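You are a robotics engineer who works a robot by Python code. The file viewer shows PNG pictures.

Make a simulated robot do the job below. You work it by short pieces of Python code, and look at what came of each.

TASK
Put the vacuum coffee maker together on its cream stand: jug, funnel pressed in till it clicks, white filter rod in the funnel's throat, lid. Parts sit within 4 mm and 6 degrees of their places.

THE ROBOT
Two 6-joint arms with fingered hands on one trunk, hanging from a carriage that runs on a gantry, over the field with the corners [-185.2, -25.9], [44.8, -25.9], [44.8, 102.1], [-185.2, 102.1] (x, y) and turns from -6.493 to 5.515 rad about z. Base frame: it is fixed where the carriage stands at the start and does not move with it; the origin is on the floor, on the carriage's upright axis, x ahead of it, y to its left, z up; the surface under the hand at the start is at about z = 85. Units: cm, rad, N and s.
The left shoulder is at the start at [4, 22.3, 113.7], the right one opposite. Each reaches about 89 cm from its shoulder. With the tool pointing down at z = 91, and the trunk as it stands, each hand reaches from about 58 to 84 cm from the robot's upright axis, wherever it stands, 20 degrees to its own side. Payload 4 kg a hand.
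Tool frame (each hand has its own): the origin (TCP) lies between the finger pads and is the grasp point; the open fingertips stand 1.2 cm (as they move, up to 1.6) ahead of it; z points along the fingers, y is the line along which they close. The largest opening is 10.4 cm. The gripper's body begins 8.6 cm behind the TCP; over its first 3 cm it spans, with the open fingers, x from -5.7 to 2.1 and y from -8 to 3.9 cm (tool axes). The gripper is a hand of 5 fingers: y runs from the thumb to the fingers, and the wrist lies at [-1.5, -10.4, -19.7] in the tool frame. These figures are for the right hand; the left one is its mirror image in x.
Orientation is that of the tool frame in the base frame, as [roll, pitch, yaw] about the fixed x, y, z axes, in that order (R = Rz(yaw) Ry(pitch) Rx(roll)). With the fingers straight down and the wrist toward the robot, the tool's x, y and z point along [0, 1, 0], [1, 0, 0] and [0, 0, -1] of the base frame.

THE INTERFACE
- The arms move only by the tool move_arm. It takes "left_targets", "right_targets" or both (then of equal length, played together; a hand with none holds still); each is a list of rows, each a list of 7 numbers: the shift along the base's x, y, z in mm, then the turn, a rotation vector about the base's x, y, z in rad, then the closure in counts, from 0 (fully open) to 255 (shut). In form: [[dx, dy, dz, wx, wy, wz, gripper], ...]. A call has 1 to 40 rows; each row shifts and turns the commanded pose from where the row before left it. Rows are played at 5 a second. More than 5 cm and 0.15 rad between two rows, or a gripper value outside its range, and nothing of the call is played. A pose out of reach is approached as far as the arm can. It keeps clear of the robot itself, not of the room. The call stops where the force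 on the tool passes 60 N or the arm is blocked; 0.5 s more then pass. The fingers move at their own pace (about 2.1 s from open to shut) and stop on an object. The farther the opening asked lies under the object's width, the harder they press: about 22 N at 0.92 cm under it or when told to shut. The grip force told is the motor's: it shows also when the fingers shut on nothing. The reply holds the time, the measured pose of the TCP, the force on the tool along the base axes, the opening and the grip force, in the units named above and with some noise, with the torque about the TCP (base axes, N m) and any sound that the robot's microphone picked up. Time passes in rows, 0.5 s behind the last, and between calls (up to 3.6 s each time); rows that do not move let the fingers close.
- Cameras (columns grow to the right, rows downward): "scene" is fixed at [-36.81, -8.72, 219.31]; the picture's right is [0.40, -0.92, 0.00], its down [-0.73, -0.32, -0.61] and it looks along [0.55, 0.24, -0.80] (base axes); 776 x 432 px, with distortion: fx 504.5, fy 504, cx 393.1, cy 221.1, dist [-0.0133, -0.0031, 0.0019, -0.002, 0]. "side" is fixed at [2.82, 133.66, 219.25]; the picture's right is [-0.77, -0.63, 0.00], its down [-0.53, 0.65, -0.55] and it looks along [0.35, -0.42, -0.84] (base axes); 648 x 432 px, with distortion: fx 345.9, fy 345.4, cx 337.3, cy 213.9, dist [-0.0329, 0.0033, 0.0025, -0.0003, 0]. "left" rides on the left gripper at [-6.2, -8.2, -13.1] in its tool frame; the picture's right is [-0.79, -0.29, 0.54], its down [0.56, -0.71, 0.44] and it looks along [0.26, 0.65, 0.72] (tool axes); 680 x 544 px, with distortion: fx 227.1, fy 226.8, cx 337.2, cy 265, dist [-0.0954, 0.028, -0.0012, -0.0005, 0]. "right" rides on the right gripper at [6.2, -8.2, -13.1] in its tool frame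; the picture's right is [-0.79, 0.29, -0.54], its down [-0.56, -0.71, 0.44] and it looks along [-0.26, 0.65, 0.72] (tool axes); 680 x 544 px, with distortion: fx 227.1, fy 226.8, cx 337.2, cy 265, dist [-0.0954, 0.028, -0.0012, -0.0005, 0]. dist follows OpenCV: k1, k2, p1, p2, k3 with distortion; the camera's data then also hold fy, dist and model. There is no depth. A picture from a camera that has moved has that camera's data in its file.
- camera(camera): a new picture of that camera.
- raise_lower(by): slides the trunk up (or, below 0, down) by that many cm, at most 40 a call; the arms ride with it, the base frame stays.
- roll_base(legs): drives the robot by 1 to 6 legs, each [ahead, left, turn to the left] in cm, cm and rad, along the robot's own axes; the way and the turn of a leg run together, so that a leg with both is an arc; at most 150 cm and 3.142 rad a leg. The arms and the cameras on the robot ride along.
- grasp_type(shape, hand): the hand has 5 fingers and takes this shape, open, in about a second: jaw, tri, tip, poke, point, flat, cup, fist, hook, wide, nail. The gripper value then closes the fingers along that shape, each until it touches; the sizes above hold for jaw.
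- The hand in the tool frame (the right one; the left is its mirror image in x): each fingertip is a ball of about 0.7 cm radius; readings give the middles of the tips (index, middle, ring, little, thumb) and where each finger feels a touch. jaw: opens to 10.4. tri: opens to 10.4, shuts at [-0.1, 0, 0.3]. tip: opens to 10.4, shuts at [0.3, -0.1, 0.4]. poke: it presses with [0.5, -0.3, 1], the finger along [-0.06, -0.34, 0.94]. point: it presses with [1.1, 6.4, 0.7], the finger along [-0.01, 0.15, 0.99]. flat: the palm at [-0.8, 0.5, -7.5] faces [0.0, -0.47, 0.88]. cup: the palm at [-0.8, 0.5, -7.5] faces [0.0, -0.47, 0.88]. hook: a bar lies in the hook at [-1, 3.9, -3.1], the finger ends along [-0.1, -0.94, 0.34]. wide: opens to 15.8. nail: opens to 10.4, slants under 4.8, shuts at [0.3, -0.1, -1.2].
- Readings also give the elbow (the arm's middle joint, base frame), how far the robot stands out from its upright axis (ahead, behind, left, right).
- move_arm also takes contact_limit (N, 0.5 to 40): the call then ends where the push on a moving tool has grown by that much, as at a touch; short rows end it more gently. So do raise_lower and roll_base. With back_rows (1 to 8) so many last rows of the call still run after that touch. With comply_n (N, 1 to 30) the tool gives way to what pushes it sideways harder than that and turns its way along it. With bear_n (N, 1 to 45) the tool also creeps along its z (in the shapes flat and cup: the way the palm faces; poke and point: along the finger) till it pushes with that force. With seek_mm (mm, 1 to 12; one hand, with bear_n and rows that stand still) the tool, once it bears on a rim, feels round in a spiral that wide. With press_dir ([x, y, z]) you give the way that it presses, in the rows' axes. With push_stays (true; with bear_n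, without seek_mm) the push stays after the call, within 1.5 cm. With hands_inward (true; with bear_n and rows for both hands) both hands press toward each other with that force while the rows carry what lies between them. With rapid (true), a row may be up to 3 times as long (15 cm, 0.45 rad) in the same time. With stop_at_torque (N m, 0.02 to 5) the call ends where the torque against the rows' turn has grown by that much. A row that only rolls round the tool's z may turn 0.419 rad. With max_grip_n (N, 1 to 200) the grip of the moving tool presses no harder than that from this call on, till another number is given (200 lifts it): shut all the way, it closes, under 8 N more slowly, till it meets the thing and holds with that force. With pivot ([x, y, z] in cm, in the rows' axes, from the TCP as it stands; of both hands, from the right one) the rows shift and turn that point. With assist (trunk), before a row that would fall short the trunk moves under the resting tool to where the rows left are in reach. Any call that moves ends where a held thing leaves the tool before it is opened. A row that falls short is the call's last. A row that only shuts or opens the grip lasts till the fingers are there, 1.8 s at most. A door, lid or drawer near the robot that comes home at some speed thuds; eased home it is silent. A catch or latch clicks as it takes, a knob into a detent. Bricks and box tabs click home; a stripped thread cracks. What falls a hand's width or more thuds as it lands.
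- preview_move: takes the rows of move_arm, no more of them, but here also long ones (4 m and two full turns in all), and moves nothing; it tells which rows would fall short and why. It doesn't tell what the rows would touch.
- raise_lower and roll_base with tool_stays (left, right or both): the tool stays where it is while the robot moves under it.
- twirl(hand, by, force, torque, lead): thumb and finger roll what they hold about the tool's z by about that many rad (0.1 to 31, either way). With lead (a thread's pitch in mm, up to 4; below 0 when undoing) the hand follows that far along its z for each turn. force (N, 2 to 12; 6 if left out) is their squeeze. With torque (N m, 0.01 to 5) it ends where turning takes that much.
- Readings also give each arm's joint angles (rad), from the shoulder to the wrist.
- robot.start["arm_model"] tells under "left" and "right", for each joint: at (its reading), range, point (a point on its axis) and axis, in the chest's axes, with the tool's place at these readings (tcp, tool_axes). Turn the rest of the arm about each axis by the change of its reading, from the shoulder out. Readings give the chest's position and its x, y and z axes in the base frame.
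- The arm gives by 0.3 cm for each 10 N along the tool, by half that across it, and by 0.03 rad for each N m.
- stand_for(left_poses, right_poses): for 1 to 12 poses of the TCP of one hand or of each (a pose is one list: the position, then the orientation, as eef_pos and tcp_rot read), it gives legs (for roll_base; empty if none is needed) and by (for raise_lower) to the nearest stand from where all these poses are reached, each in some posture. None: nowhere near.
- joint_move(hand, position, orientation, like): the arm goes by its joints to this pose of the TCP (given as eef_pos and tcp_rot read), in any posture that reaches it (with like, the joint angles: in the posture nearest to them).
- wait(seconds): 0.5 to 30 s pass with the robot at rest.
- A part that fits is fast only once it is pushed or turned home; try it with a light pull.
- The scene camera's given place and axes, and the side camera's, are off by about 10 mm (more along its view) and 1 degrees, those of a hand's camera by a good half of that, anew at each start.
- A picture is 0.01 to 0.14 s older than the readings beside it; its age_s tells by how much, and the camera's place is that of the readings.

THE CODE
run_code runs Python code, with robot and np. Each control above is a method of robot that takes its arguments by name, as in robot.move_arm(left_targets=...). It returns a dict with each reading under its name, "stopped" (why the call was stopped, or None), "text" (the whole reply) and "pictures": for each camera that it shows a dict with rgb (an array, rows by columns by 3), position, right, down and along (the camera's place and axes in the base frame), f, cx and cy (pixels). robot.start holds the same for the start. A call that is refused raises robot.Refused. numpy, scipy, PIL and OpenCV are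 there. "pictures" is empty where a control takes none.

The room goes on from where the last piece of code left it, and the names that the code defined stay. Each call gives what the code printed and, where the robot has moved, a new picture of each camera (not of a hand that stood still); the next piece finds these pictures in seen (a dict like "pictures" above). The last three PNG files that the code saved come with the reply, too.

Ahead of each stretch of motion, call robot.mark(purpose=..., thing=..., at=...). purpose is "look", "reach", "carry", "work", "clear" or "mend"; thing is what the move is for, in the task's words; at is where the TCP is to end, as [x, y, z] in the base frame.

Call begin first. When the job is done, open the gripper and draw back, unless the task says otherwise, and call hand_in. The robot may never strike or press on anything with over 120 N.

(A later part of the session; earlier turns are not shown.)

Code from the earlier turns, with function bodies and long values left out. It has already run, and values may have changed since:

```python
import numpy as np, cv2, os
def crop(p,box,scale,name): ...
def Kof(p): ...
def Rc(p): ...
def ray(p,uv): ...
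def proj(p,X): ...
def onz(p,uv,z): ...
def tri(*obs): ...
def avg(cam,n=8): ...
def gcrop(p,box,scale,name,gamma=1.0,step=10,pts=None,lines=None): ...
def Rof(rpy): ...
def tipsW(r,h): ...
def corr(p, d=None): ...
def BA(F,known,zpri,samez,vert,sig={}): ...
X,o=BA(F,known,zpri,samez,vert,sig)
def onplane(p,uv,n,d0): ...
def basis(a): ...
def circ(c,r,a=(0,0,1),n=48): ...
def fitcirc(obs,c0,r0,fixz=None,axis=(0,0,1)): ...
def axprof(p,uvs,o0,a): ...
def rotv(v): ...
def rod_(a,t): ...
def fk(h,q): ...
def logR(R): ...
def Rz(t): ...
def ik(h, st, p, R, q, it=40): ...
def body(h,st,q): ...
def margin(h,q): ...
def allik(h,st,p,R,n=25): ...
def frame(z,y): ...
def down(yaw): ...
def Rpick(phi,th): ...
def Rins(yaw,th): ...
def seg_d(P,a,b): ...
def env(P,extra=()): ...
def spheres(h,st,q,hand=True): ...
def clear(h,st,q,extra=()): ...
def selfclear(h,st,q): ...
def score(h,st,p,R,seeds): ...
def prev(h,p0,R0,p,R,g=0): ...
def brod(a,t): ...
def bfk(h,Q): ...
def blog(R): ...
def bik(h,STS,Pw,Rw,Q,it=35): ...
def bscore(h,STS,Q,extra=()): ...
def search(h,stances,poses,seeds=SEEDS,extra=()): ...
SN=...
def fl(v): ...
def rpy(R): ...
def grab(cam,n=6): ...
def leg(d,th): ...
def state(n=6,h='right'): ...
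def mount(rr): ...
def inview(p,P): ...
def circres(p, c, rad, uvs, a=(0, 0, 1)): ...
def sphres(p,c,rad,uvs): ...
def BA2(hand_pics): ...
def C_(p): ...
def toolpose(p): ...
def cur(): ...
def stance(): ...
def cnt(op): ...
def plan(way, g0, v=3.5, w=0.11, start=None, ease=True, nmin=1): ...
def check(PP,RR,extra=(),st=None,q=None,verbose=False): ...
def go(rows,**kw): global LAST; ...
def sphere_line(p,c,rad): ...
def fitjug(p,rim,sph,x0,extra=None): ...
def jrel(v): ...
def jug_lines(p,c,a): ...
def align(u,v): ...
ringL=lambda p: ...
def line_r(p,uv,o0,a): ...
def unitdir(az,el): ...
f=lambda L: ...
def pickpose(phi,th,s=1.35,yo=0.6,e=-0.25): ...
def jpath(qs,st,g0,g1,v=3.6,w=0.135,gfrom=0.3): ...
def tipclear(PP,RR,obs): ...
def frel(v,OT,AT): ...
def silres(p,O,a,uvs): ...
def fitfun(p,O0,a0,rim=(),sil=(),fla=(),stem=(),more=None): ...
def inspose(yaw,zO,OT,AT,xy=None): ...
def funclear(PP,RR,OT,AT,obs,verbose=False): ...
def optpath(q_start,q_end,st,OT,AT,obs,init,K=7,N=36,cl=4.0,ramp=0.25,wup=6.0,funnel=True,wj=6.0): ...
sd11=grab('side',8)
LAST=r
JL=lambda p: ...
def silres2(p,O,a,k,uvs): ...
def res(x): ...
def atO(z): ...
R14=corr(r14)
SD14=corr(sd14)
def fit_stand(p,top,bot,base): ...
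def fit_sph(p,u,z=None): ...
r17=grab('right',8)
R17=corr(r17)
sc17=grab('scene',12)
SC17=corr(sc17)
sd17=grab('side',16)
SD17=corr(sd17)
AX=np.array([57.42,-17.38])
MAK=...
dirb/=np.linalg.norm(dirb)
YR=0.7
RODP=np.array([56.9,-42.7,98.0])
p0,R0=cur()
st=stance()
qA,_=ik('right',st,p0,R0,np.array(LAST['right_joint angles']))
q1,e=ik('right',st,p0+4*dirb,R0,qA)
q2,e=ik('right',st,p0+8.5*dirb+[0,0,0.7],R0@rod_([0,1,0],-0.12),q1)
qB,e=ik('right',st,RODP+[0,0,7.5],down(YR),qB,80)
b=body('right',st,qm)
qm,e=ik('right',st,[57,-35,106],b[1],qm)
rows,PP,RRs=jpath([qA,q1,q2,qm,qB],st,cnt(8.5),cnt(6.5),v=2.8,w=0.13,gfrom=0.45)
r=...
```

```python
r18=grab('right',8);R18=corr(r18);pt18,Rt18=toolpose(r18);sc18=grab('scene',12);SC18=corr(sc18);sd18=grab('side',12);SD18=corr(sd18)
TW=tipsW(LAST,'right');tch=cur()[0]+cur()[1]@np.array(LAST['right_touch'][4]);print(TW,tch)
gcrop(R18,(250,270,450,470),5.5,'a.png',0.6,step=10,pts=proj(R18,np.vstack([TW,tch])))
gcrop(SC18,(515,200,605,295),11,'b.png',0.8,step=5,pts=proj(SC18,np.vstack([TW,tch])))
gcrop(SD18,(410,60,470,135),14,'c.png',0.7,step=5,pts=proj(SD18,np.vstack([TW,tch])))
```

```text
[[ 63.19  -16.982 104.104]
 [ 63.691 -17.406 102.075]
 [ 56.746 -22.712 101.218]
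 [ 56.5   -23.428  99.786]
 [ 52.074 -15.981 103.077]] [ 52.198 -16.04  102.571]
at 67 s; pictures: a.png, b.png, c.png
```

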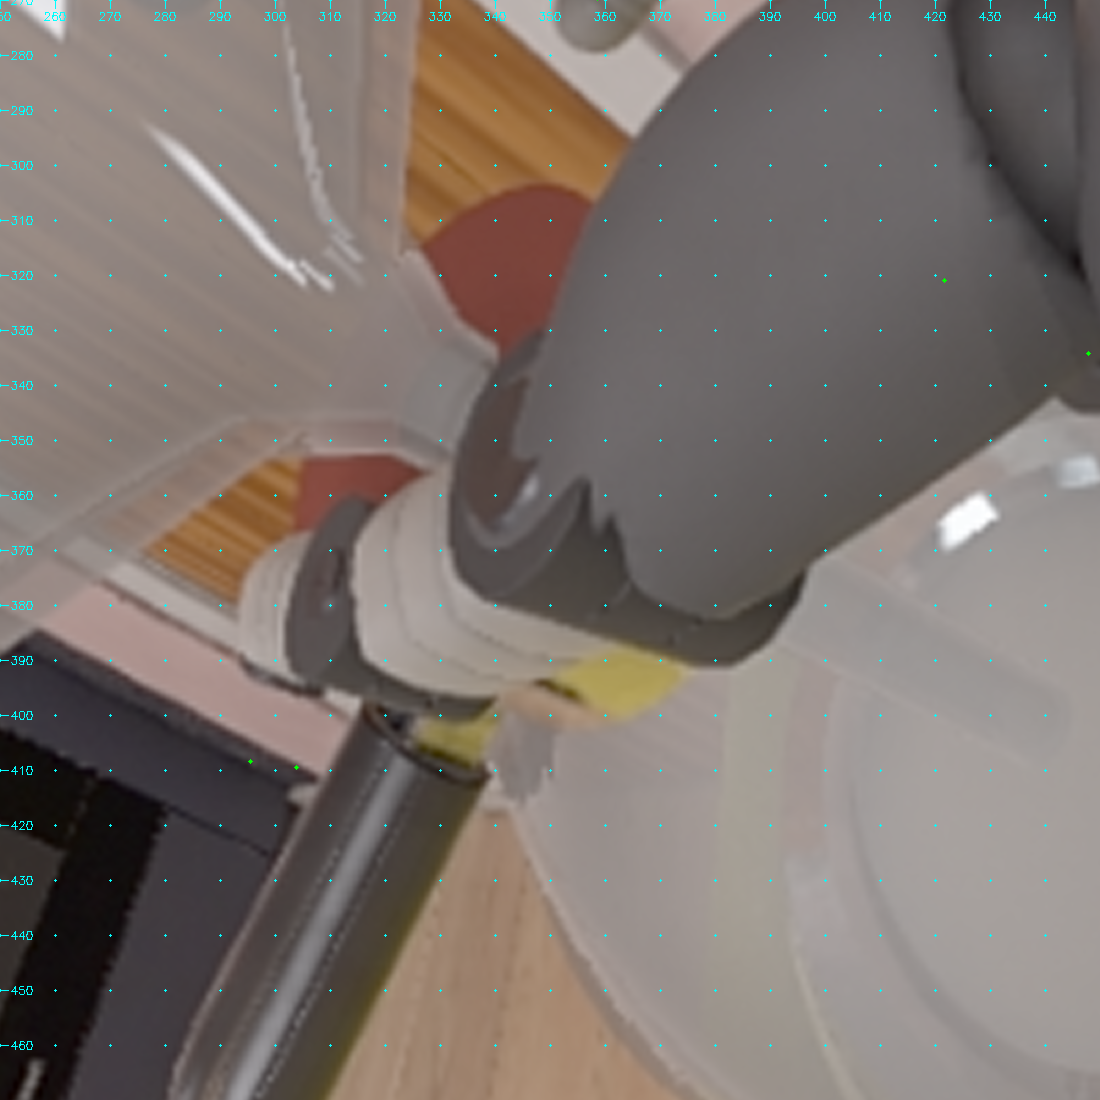

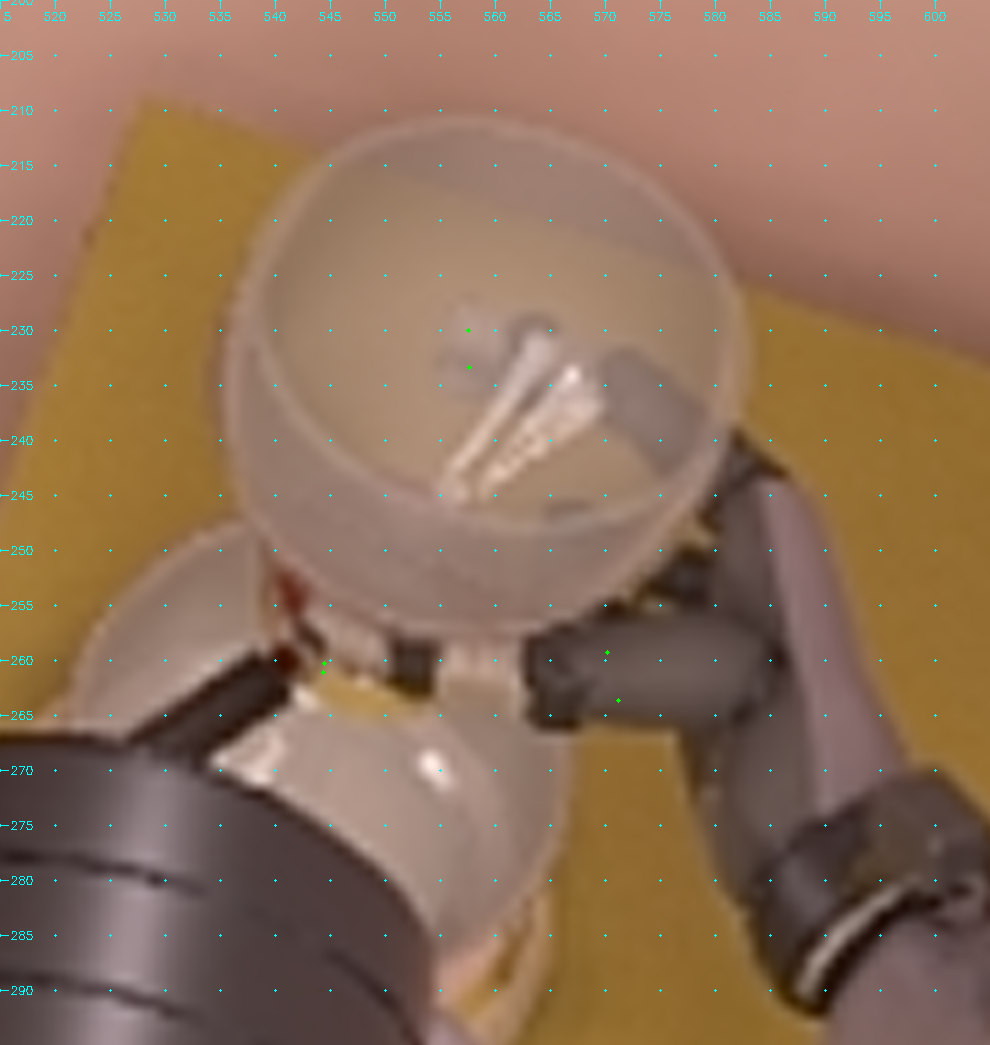

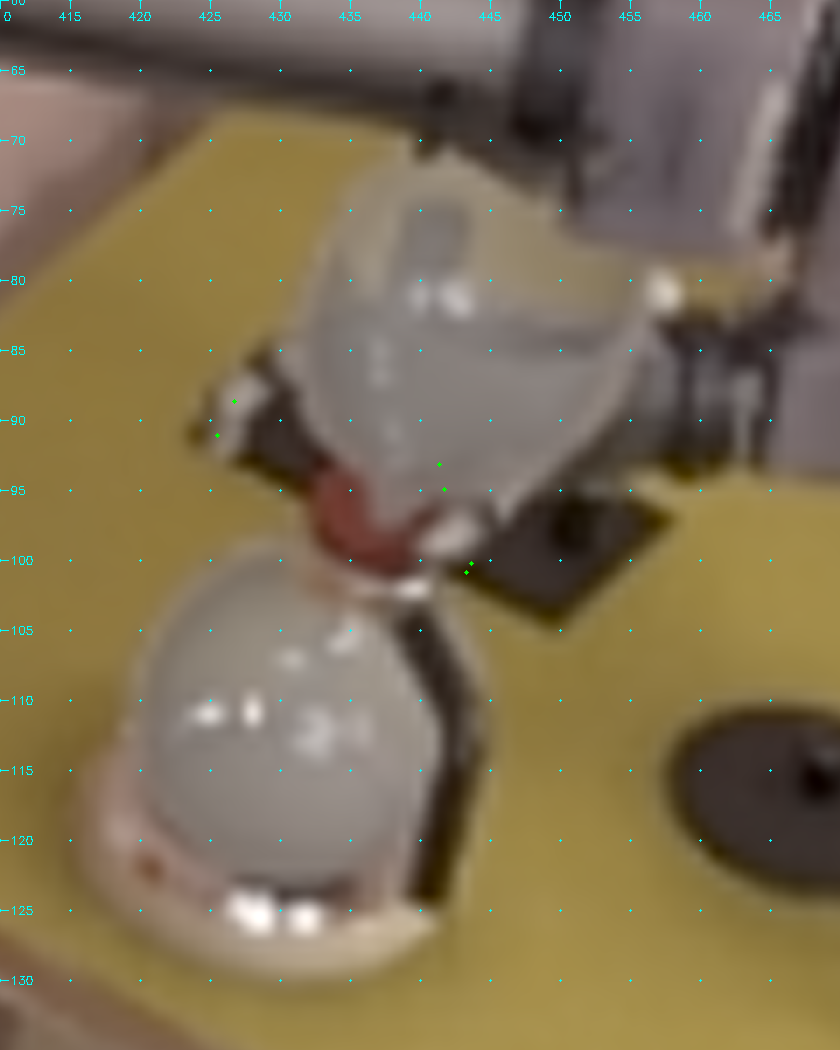

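```python
r=robot.wait(seconds=0.5);LAST=r
print({k:v for k,v in r.items() if k.startswith('right')})
r18=grab('right',8);R18=corr(r18);pt18,Rt18=toolpose(r18);sc18=grab('scene',12);SC18=corr(sc18)
gcrop(R18,(0,100,600,544),2.0,'a.png',0.7,step=20,pts=proj(R18,tipsW(LAST,'right')))
gcrop(SC18,(515,200,605,295),11,'b.png',0.8,step=5)
print(fitcirc([(SC18,[(537.5,227),(543,216),(556,210.7),(570,214),(580,223),(583,234),(577,245),(564,248.3),(549,243.5),(540,235)])],[55,-17.4,114.3],5.8,fixz=114.3))
print(fitcirc([(SC17,[(542.5,222),(548,211),(560,207),(573,210),(584,219),(586.7,229),(580,240),(568,242.5),(553,238),(545,231)])],[57,-17.4,114.3],5.8,fixz=114.3))
```

```text
{'right_eef_pos': [58.41, -16.89, 103.11], 'right_tcp_rot': [2.983, -1.43, 1.597], 'right_wrist_force': [0.2, 0.4, 11.7], 'right_mean force': [1.3, 0.61, 10.85], 'right_ft_torque': [0.11, 0.5, -0.03], 'right_opening': 8.48, 'right_grip_force': 0.1, 'right_shape': 'tri', 'right_fingertips': [[1.02, 4.99, 0.42], [-1.01, 5.0, 0.41], [-2.65, -0.71, -5.64], [-4.17, -0.89, -6.17], [0.16, -5.02, 0.26]], 'right_touch': [None, None, None, None, [-0.45, -4.98, 0.31]], 'right_joint angles': [0.079, 0.625, 0.0, 1.229, 2.246, -0.867, -0.278], 'right_elbow': [17.02, -31.18, 118.36]}
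(array([ 55.03, -16.87, 114.3 ,   6.03]), np.float64(0.47))
(array([ 57.02, -17.54, 114.3 ,   5.88]), np.float64(0.31))
at 68 s; pictures: scene, right, side, a.png, b.png
```

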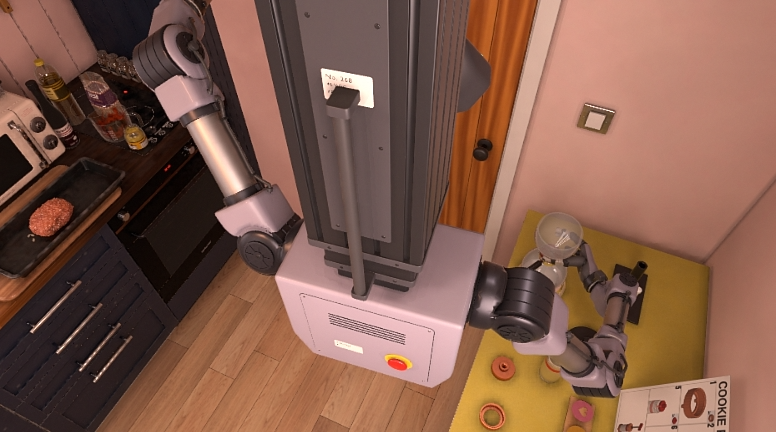

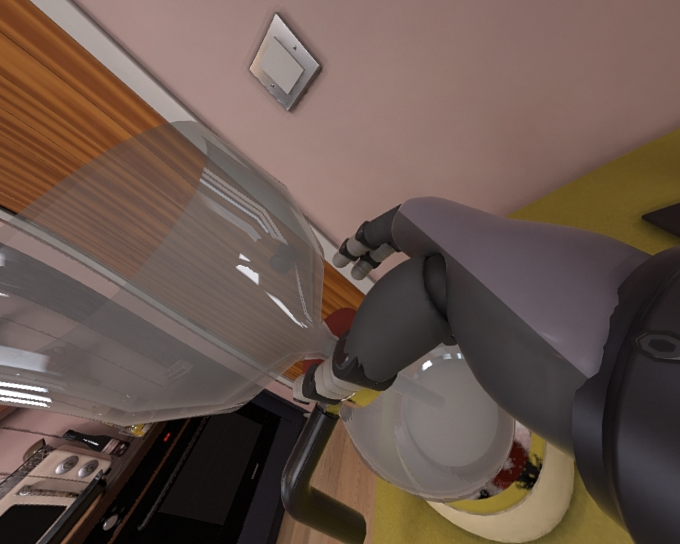

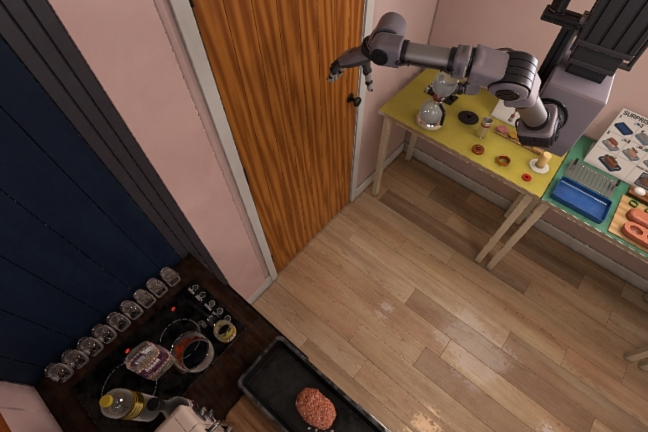

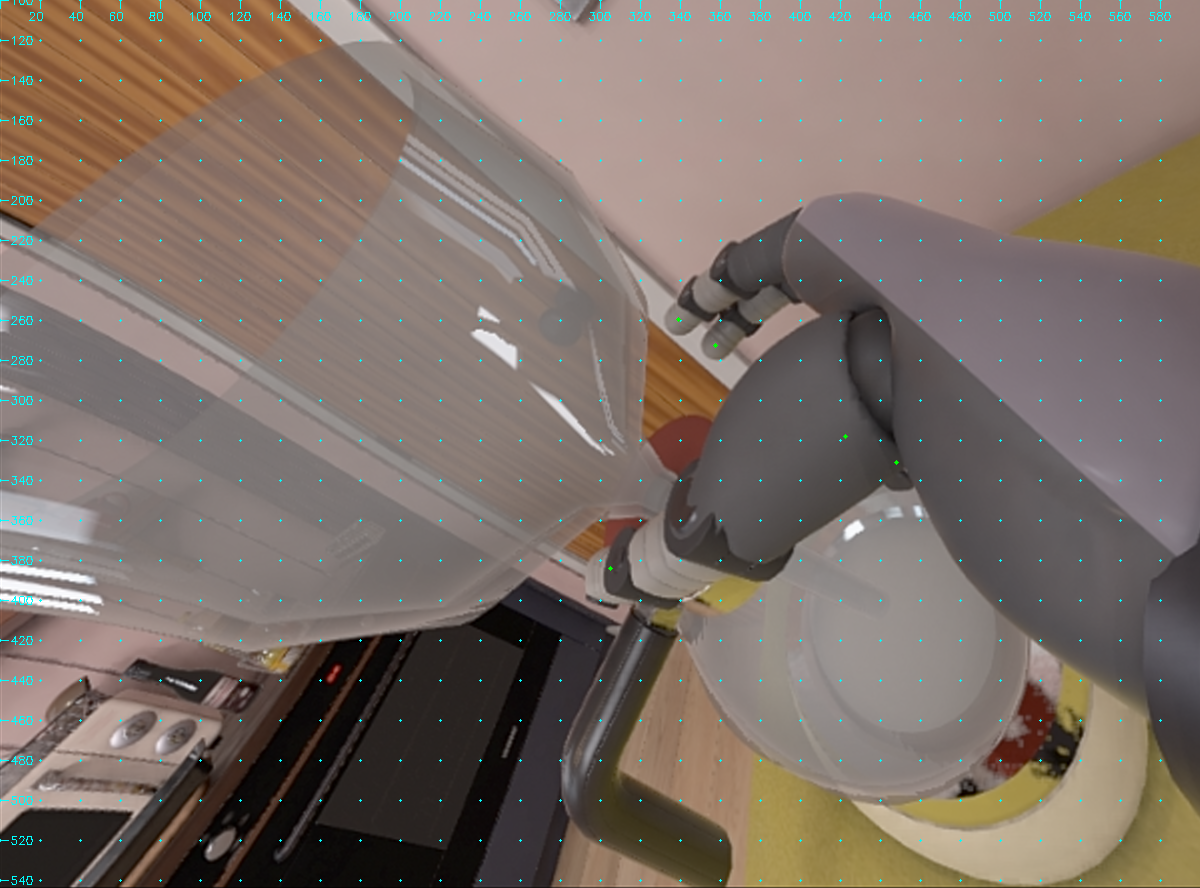

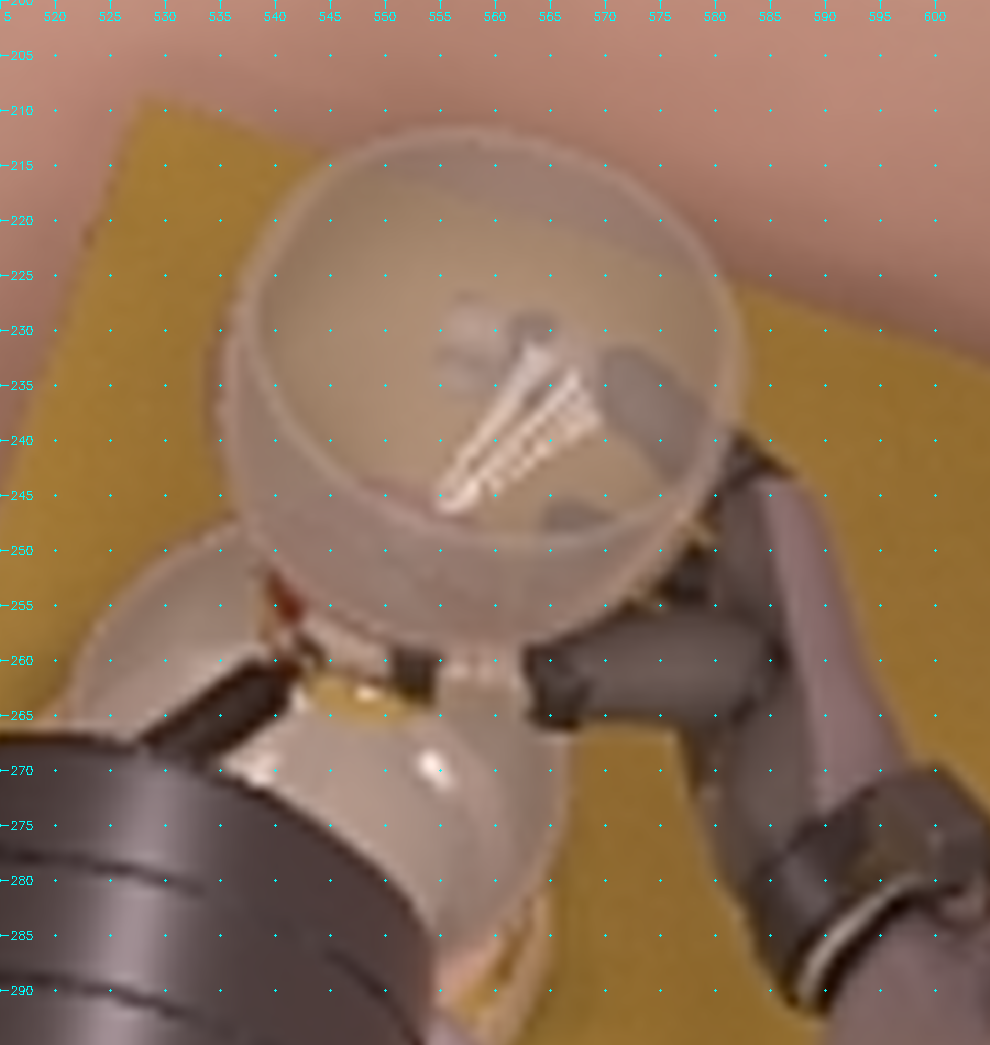

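```python
robot.mark(purpose='mend',thing='jug with funnel',at=[59.8,-17.3,103.5])
r=go([[2.4,-0.7,0.6,0,0,0,cnt(8.5)]]*6+[[0,0,2,0,0,0,cnt(8.5)]]*3+[[0,0,0,0,0,0,cnt(8.5)]]*2)
r19=grab('right',8);R19=corr(r19);pt19,Rt19=toolpose(r19);sc19=grab('scene',12);SC19=corr(sc19)
gcrop(R19,(0,80,600,544),2.0,'a.png',0.7,step=20,pts=proj(R19,tipsW(LAST,'right')))
gcrop(SC19,(515,195,605,290),11,'b.png',0.8,step=5)
```

```text
t: 70.8
right_eef_pos: [59.76, -17.64, 103.45]
right_tcp_rot: [2.873, -1.418, 1.704]
right_wrist_force: [1.4, 0.2, 2.4]
right_mean force: [1.53, 1.44, 3.82]
right_ft_torque: [0.0, 0.13, -0.03]
right_opening: 8.52
right_grip_force: 0.0
right_fingertips: [[1.02, 4.99, 0.42], [-1.01, 5.0, 0.41], [-2.65, -0.71, -5.64], [-4.17, -0.89, -6.17], [-0.28, -5.2, 0.25]]
right_touch: [-, -, -, -, [-0.94, -5.2, 0.17]]
right_joint angles: [0.129, 0.62, 0.0, 1.178, 2.236, -0.89, -0.295]
right joints allow a turn about the tool's z of: [2.269, -0.524]
chest position: [2.86, 9.84, 146.16]
at 71 s; pictures: scene, right, side, a.png, b.png
```

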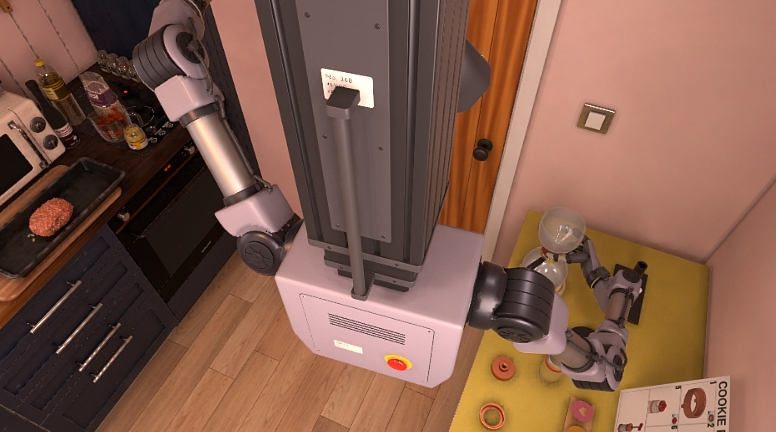

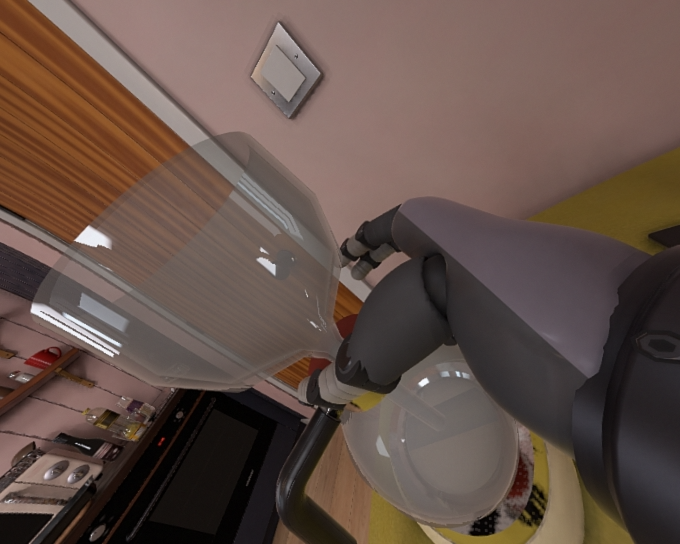

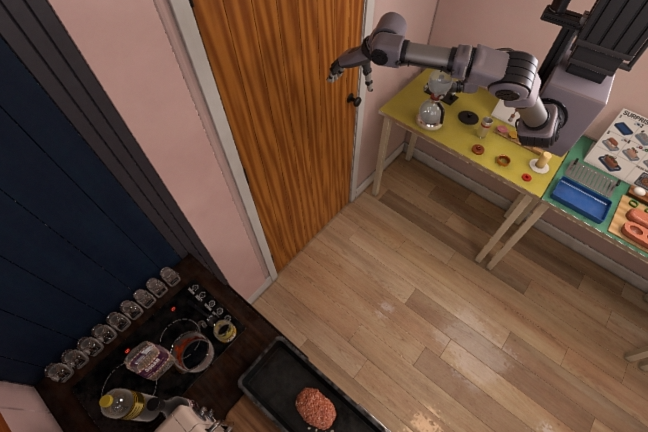

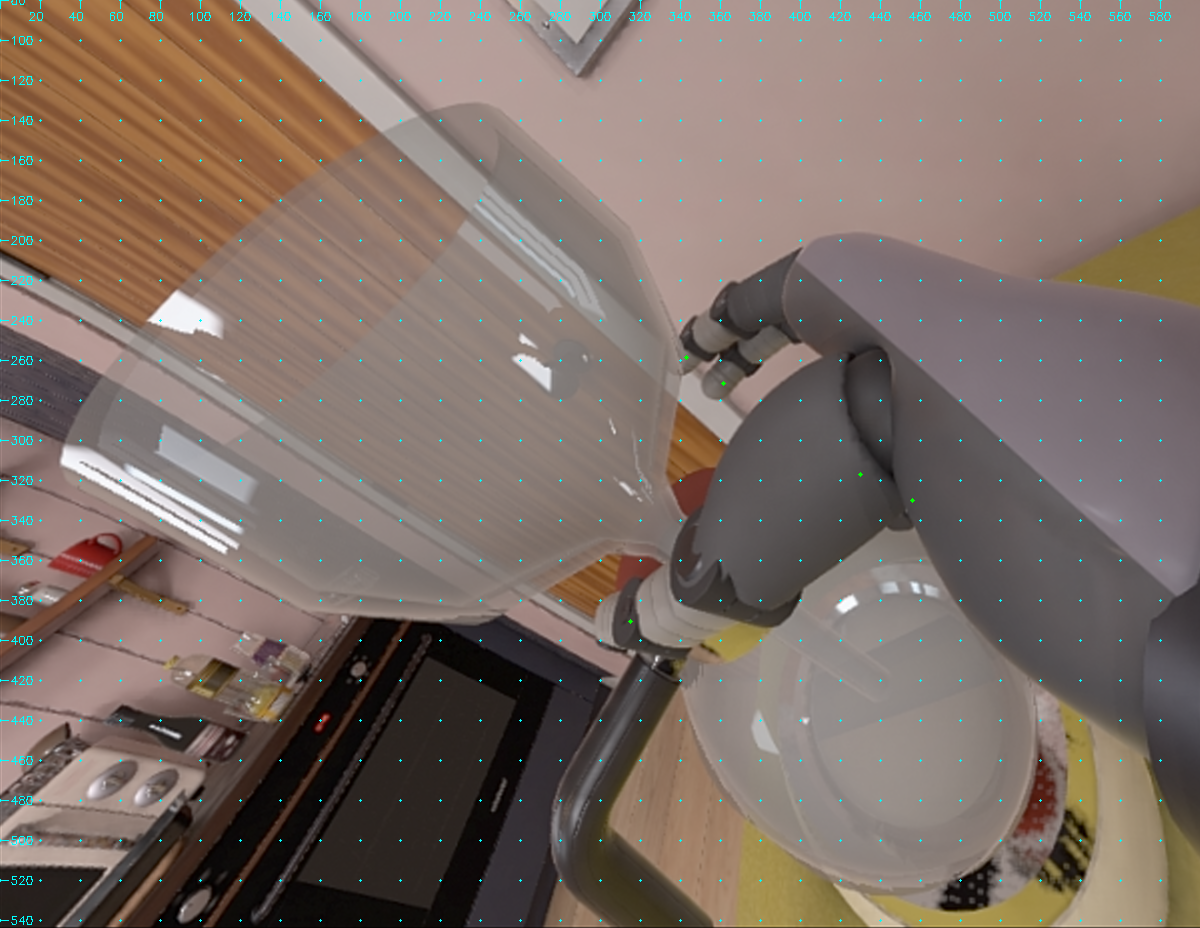

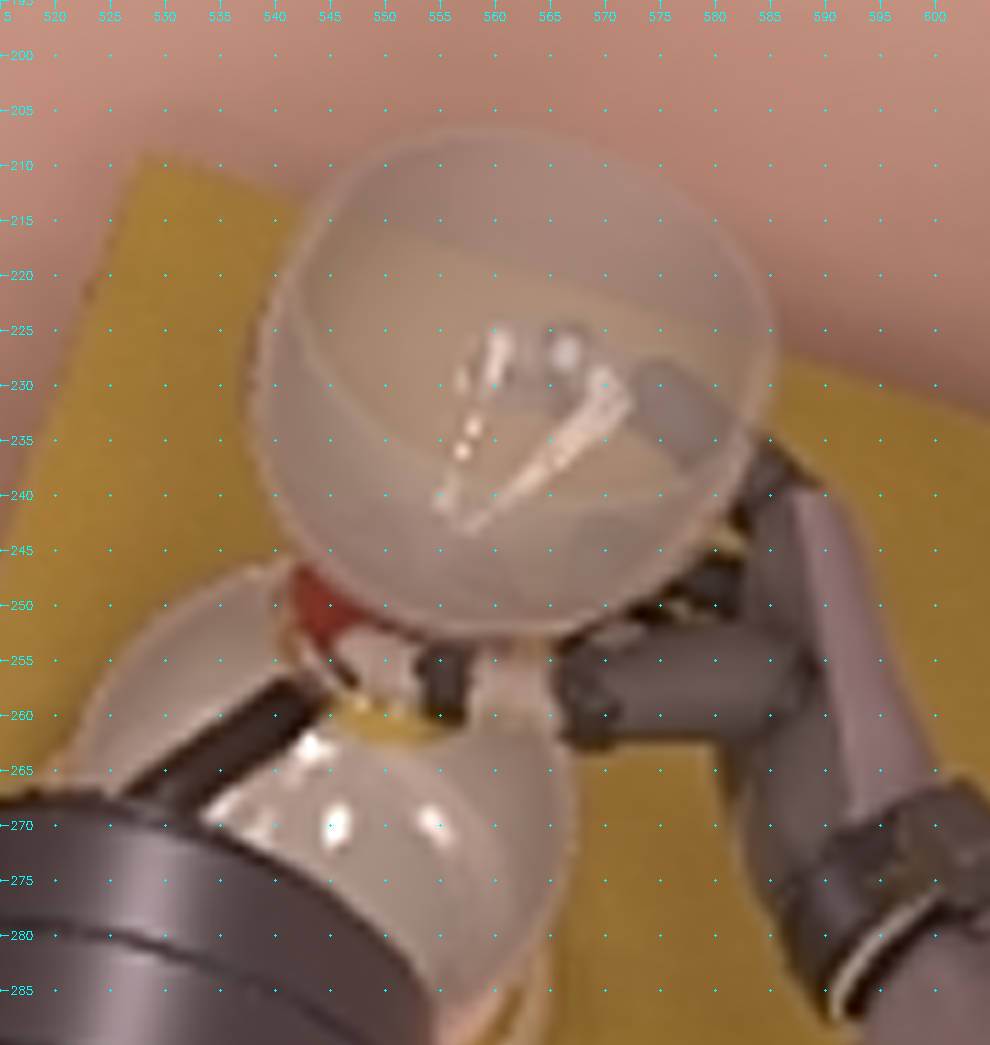

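```python
robot.mark(purpose='clear',thing='funnel',at=[58.5,-26,104.8])
r=go([[-0.5,0,3,0,0,0,cnt(8.5)]]*2+[[0,0,0,0,0,0,cnt(8.5)]]*2)
if 'right_touch' not in r or all(t is None for t in r['right_touch']):
    p0,R0=cur();st=stance();qA,_=ik('right',st,p0,R0,np.array(LAST['right_joint angles']))
    q1,e=ik('right',st,p0+3.5*dirb+[-0.8,0,0.1],R0,qA);q2,e=ik('right',st,p0+8.5*dirb+[-1.5,0,0.5],R0@rod_([0,1,0],-0.12),q1)
    qm=(q2+qB)/2;b=body('right',st,qm);qm,e=ik('right',st,[57,-35,106],b[1],qm)
    rows,PP,RRs=jpath([qA,q1,q2,qm,qB],st,cnt(8.5),cnt(6.5),v=2.6,w=0.13,gfrom=0.45)
    Qs=check(PP,RRs,MAK);print(tipclear(PP[4:],RRs[4:],MAK),PP[:5].round(1))
r20=grab('right',8);R20=corr(r20)
gcrop(R20,(250,290,600,544),3.3,'a.png',0.7,step=10,pts=proj(R20,tipsW(LAST,'right')))
```

```text
t: 72.3
right_eef_pos: [59.37, -17.57, 104.03]
right_tcp_rot: [2.843, -1.416, 1.735]
right_wrist_force: [-1.1, -0.1, 0.7]
right_mean force: [-0.12, 0.08, 0.21]
right_ft_torque: [-0.01, -0.02, 0.0]
right_opening: 8.75
right_grip_force: 0.1
right_fingertips: [[1.02, 4.99, 0.42], [-1.01, 5.0, 0.41], [-2.65, -0.71, -5.64], [-4.17, -0.89, -6.17], [-0.01, -5.06, 0.32]]
right_joint angles: [0.11, 0.634, 0.0, 1.215, 2.243, -0.874, -0.281]
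right joints allow a turn about the tool's z of: [2.269, -0.524]
chest position: [2.83, 9.84, 146.16]
n 18 ikerr 0.01 env 1.5 @ 0 jmargin 0.51 @ 4 min|q5| 0.87 maxdq 0.08 end [ 0.21  0.98  0.    1.31  1.44 -1.19 -0.88]
{'tube': 8.8, 'jug': 4.0, 'neck': 4.5, 'bowl': 2.2, 'rod': 5.1} [[ 59.4 -17.6 104. ]
 [ 58.9 -18.3 103.9]
 [ 58.3 -19.9 104. ]
 [ 57.8 -22.2 104.2]
 [ 57.  -24.6 104.3]]
at 72 s; pictures: scene, right, side, a.png
```

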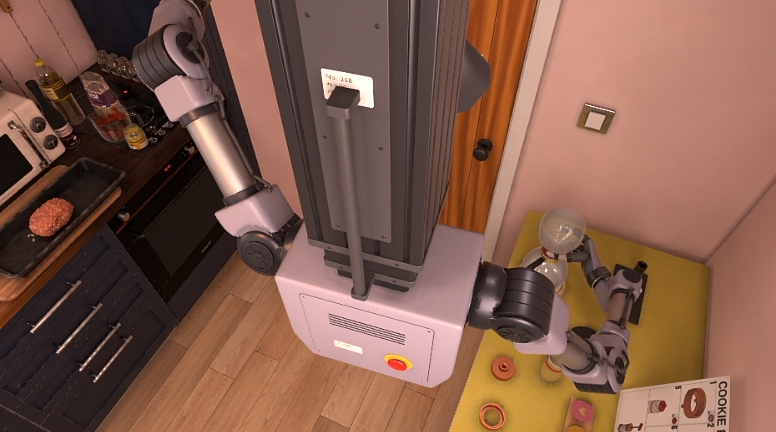

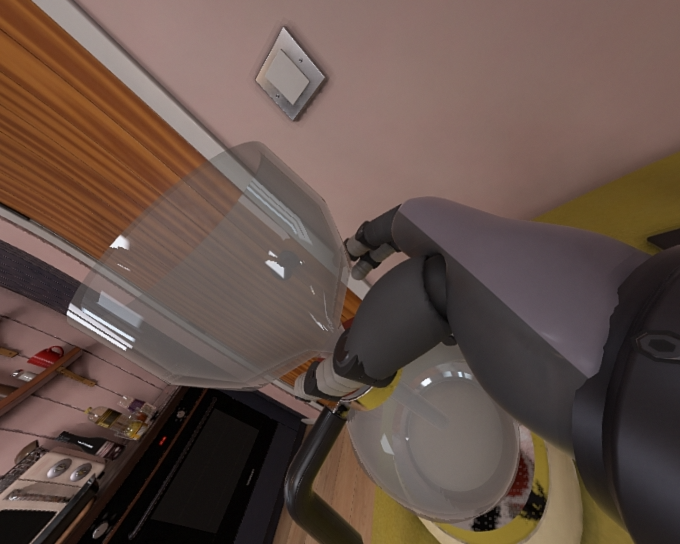

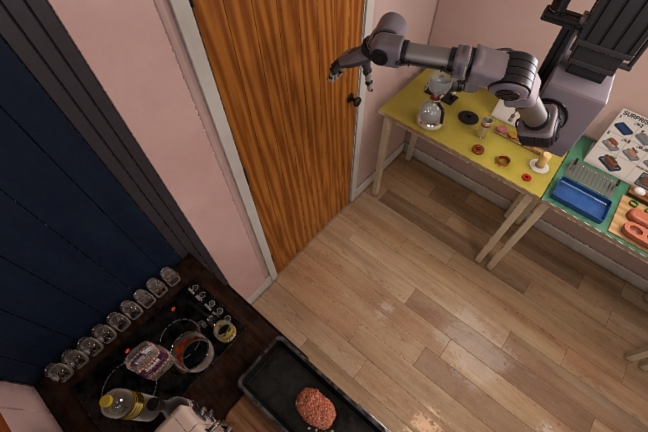

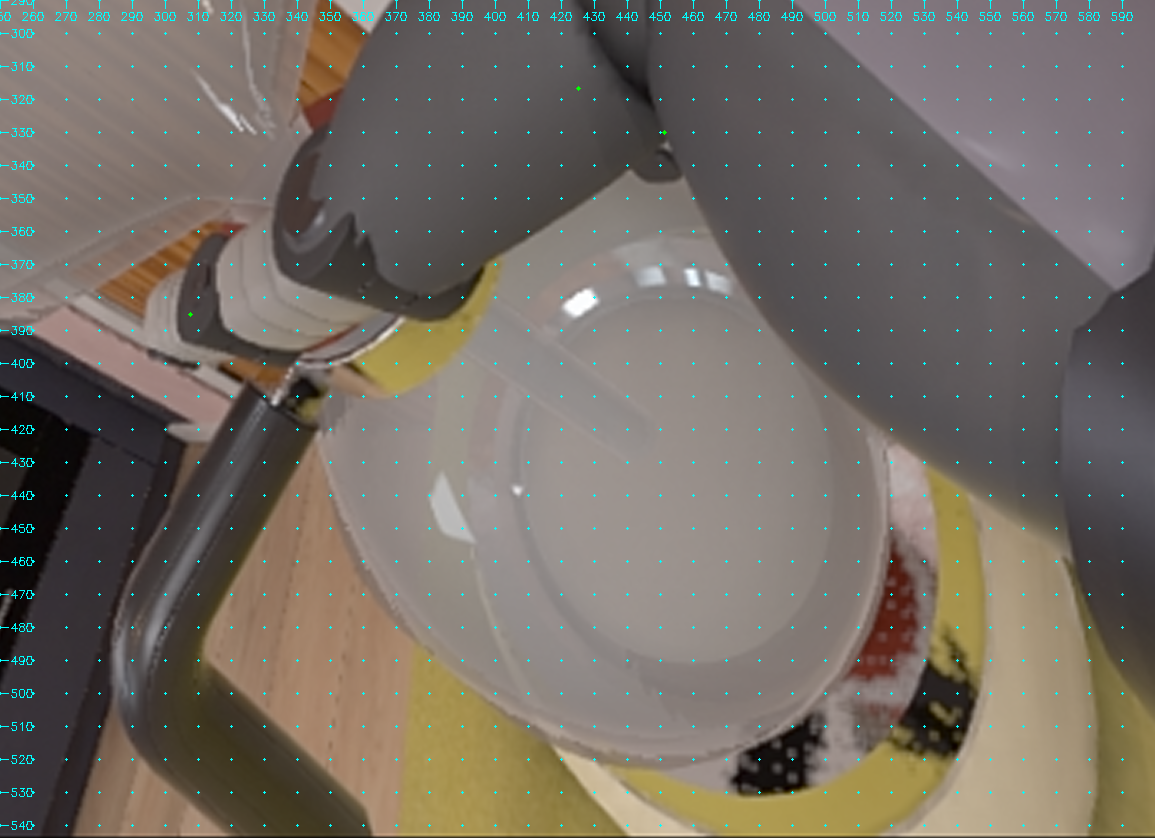

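```python
from scipy.ndimage import map_coordinates,gaussian_filter
def refine(p,uvs,center,w=3.0,sm=0.7):
    im=np.stack([gaussian_filter(p['f32'][...,c],sm) for c in range(3)],-1);out=[]
    for uv in np.array(uvs,float):
        n=uv-center;n/=np.linalg.norm(n);t=np.array([-n[1],n[0]]);s=np.arange(-w,w+0.01,0.1)
        pr=np.mean([[map_coordinates(im[...,c],[(uv+k*t)[1]+s*n[1],(uv+k*t)[0]+s*n[0]],order=3,prefilter=False) for c in range(3)] for k in (-1,0,1)],0)
        g=np.linalg.norm(np.gradient(pr,axis=1),axis=0);out.append(uv+s[g.argmax()]*n)
    return np.array(out)
sph20=[(346.5,425),(354,452),(372,482),(395,503),(420,516),(455,522.5),(485,515),(505,497),(516,470),(519,440)]
top20=[(455,528),(478,531.3),(503,525),(522,509),(531,488),(534,460)]
bot20=[(435,524),(455,538),(525,538),(541,518),(548,490),(546,455)]
base20=[(417,516),(430,533),(578,530),(582,505),(579,480)]
print('stand',fit_stand(R20,top20,bot20,base20),'jug',fit_sph(R20,sph20,92.25))
sph14=[(347,400),(356,435),(376,465),(400,487),(430,500),(455,503),(490,494),(510,476),(521,452),(524,430)]
print('jug before',fit_sph(R14,sph14,92.25))
b20=[(408.5,435),(415,460),(435,483),(462,491),(487,482),(500,460),(502.5,435)];b14=[(410.5,425),(417,450),(437,471),(461,477),(487,468),(502,448),(506,425)]
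for z in (87.3,87.6): print(z,fitcirc([(R20,b20)],[57.4,-17.4,z],4,fixz=z),fitcirc([(R14,b14)],[57.4,-17.4,z],4,fixz=z))
sc20=grab('scene',16);SC20=corr(sc20);sd20=grab('side',16);SD20=corr(sd20)
gcrop(SD20,(410,85,450,135),20,'a.png',0.7,step=5,lines=[sphere_line(SD20,np.array([57.4,-17.37,92.25]),6.77),proj(SD20,circ([57.4,-17.37,85.35],7.85))])
gcrop(SD14,(410,85,450,135),20,'b.png',0.7,step=5,lines=[sphere_line(SD20,np.array([57.4,-17.37,92.25]),6.77),proj(SD20,circ([57.4,-17.37,85.35],7.85))])
```

```text
stand (array([ 57.202, -17.25 ,   6.362,   6.875,   7.836]), np.float64(0.6626733117694045)) jug (array([ 57.386, -17.181,  92.174]), np.float64(0.6194471536370961))
jug before (array([ 57.503, -17.538,  92.17 ]), np.float64(0.5900337524318257))
87.3 (array([ 57.37, -17.06,  87.3 ,   4.53]), np.float64(0.35)) (array([ 57.51, -17.22,  87.3 ,   4.56]), np.float64(0.55))
87.6 (array([ 57.28, -17.2 ,  87.6 ,   4.48]), np.float64(0.35)) (array([ 57.39, -17.36,  87.6 ,   4.5 ]), np.float64(0.55))
at 72 s; pictures: a.png, b.png
```

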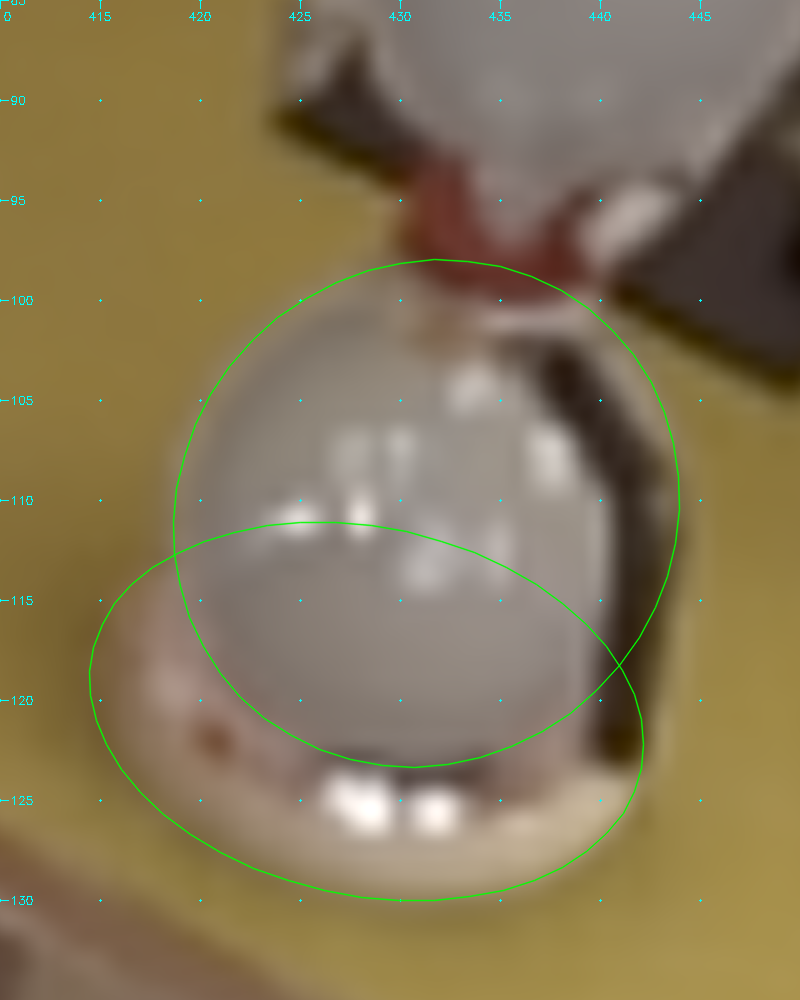

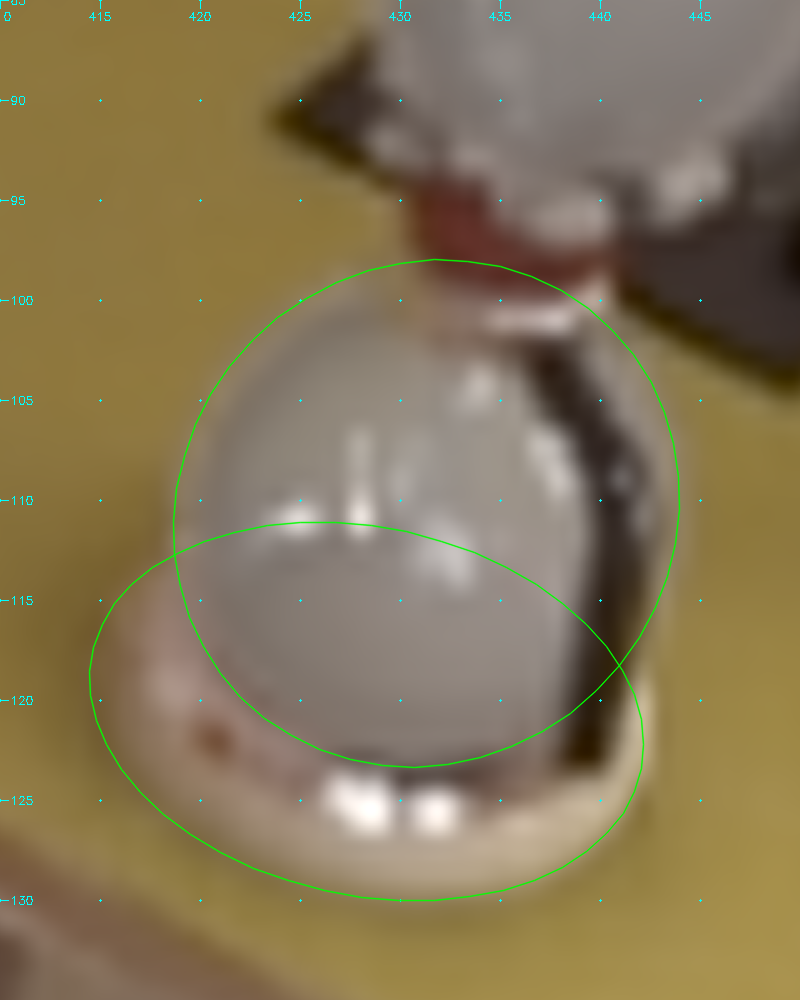

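```python
robot.mark(purpose='reach',thing='white filter rod',at=fl(RODP+[0,0,0.3]))
r=go(rows)
r21=grab('right',8);R21=corr(r21);pt21,Rt21=toolpose(r21)
gcrop(R21,(230,290,340,420),9,'a.png',0.6,step=5,pts=proj(R21,[X['rod_top'],X['rod_ball']]))
sc21=grab('scene',12);SC21=corr(sc21);sd21=grab('side',12);SD21=corr(sd21)
gcrop(SC21,(515,195,665,320),8,'b.png',0.8,step=5,pts=proj(SC21,[X['rod_top'],X['rod_ball']]))
gcrop(R21,(100,60,380,290),4.2,'c.png',0.7,step=10)
```

```text
t: 76.4
right_eef_pos: [56.75, -42.61, 105.4]
right_tcp_rot: [-3.138, 0.005, 2.274]
right_wrist_force: [0.5, 0.2, -0.5]
right_ft_torque: [0.0, -0.01, -0.01]
right_opening: 6.51
right_grip_force: 0.1
right_fingertips: [[0.87, 3.95, 0.43], [-1.01, 3.95, 0.39], [-2.65, -0.71, -5.64], [-4.17, -0.99, -6.17], [0.04, -3.95, 0.3]]
right_joint angles: [0.208, 0.977, 0.0, 1.311, 1.428, -1.189, -0.881]
right joints allow a turn about the tool's z of: [3.491, -0.698]
chest position: [2.85, 9.84, 146.16]
at 76 s; pictures: scene, right, side, a.png, b.png, c.png
```

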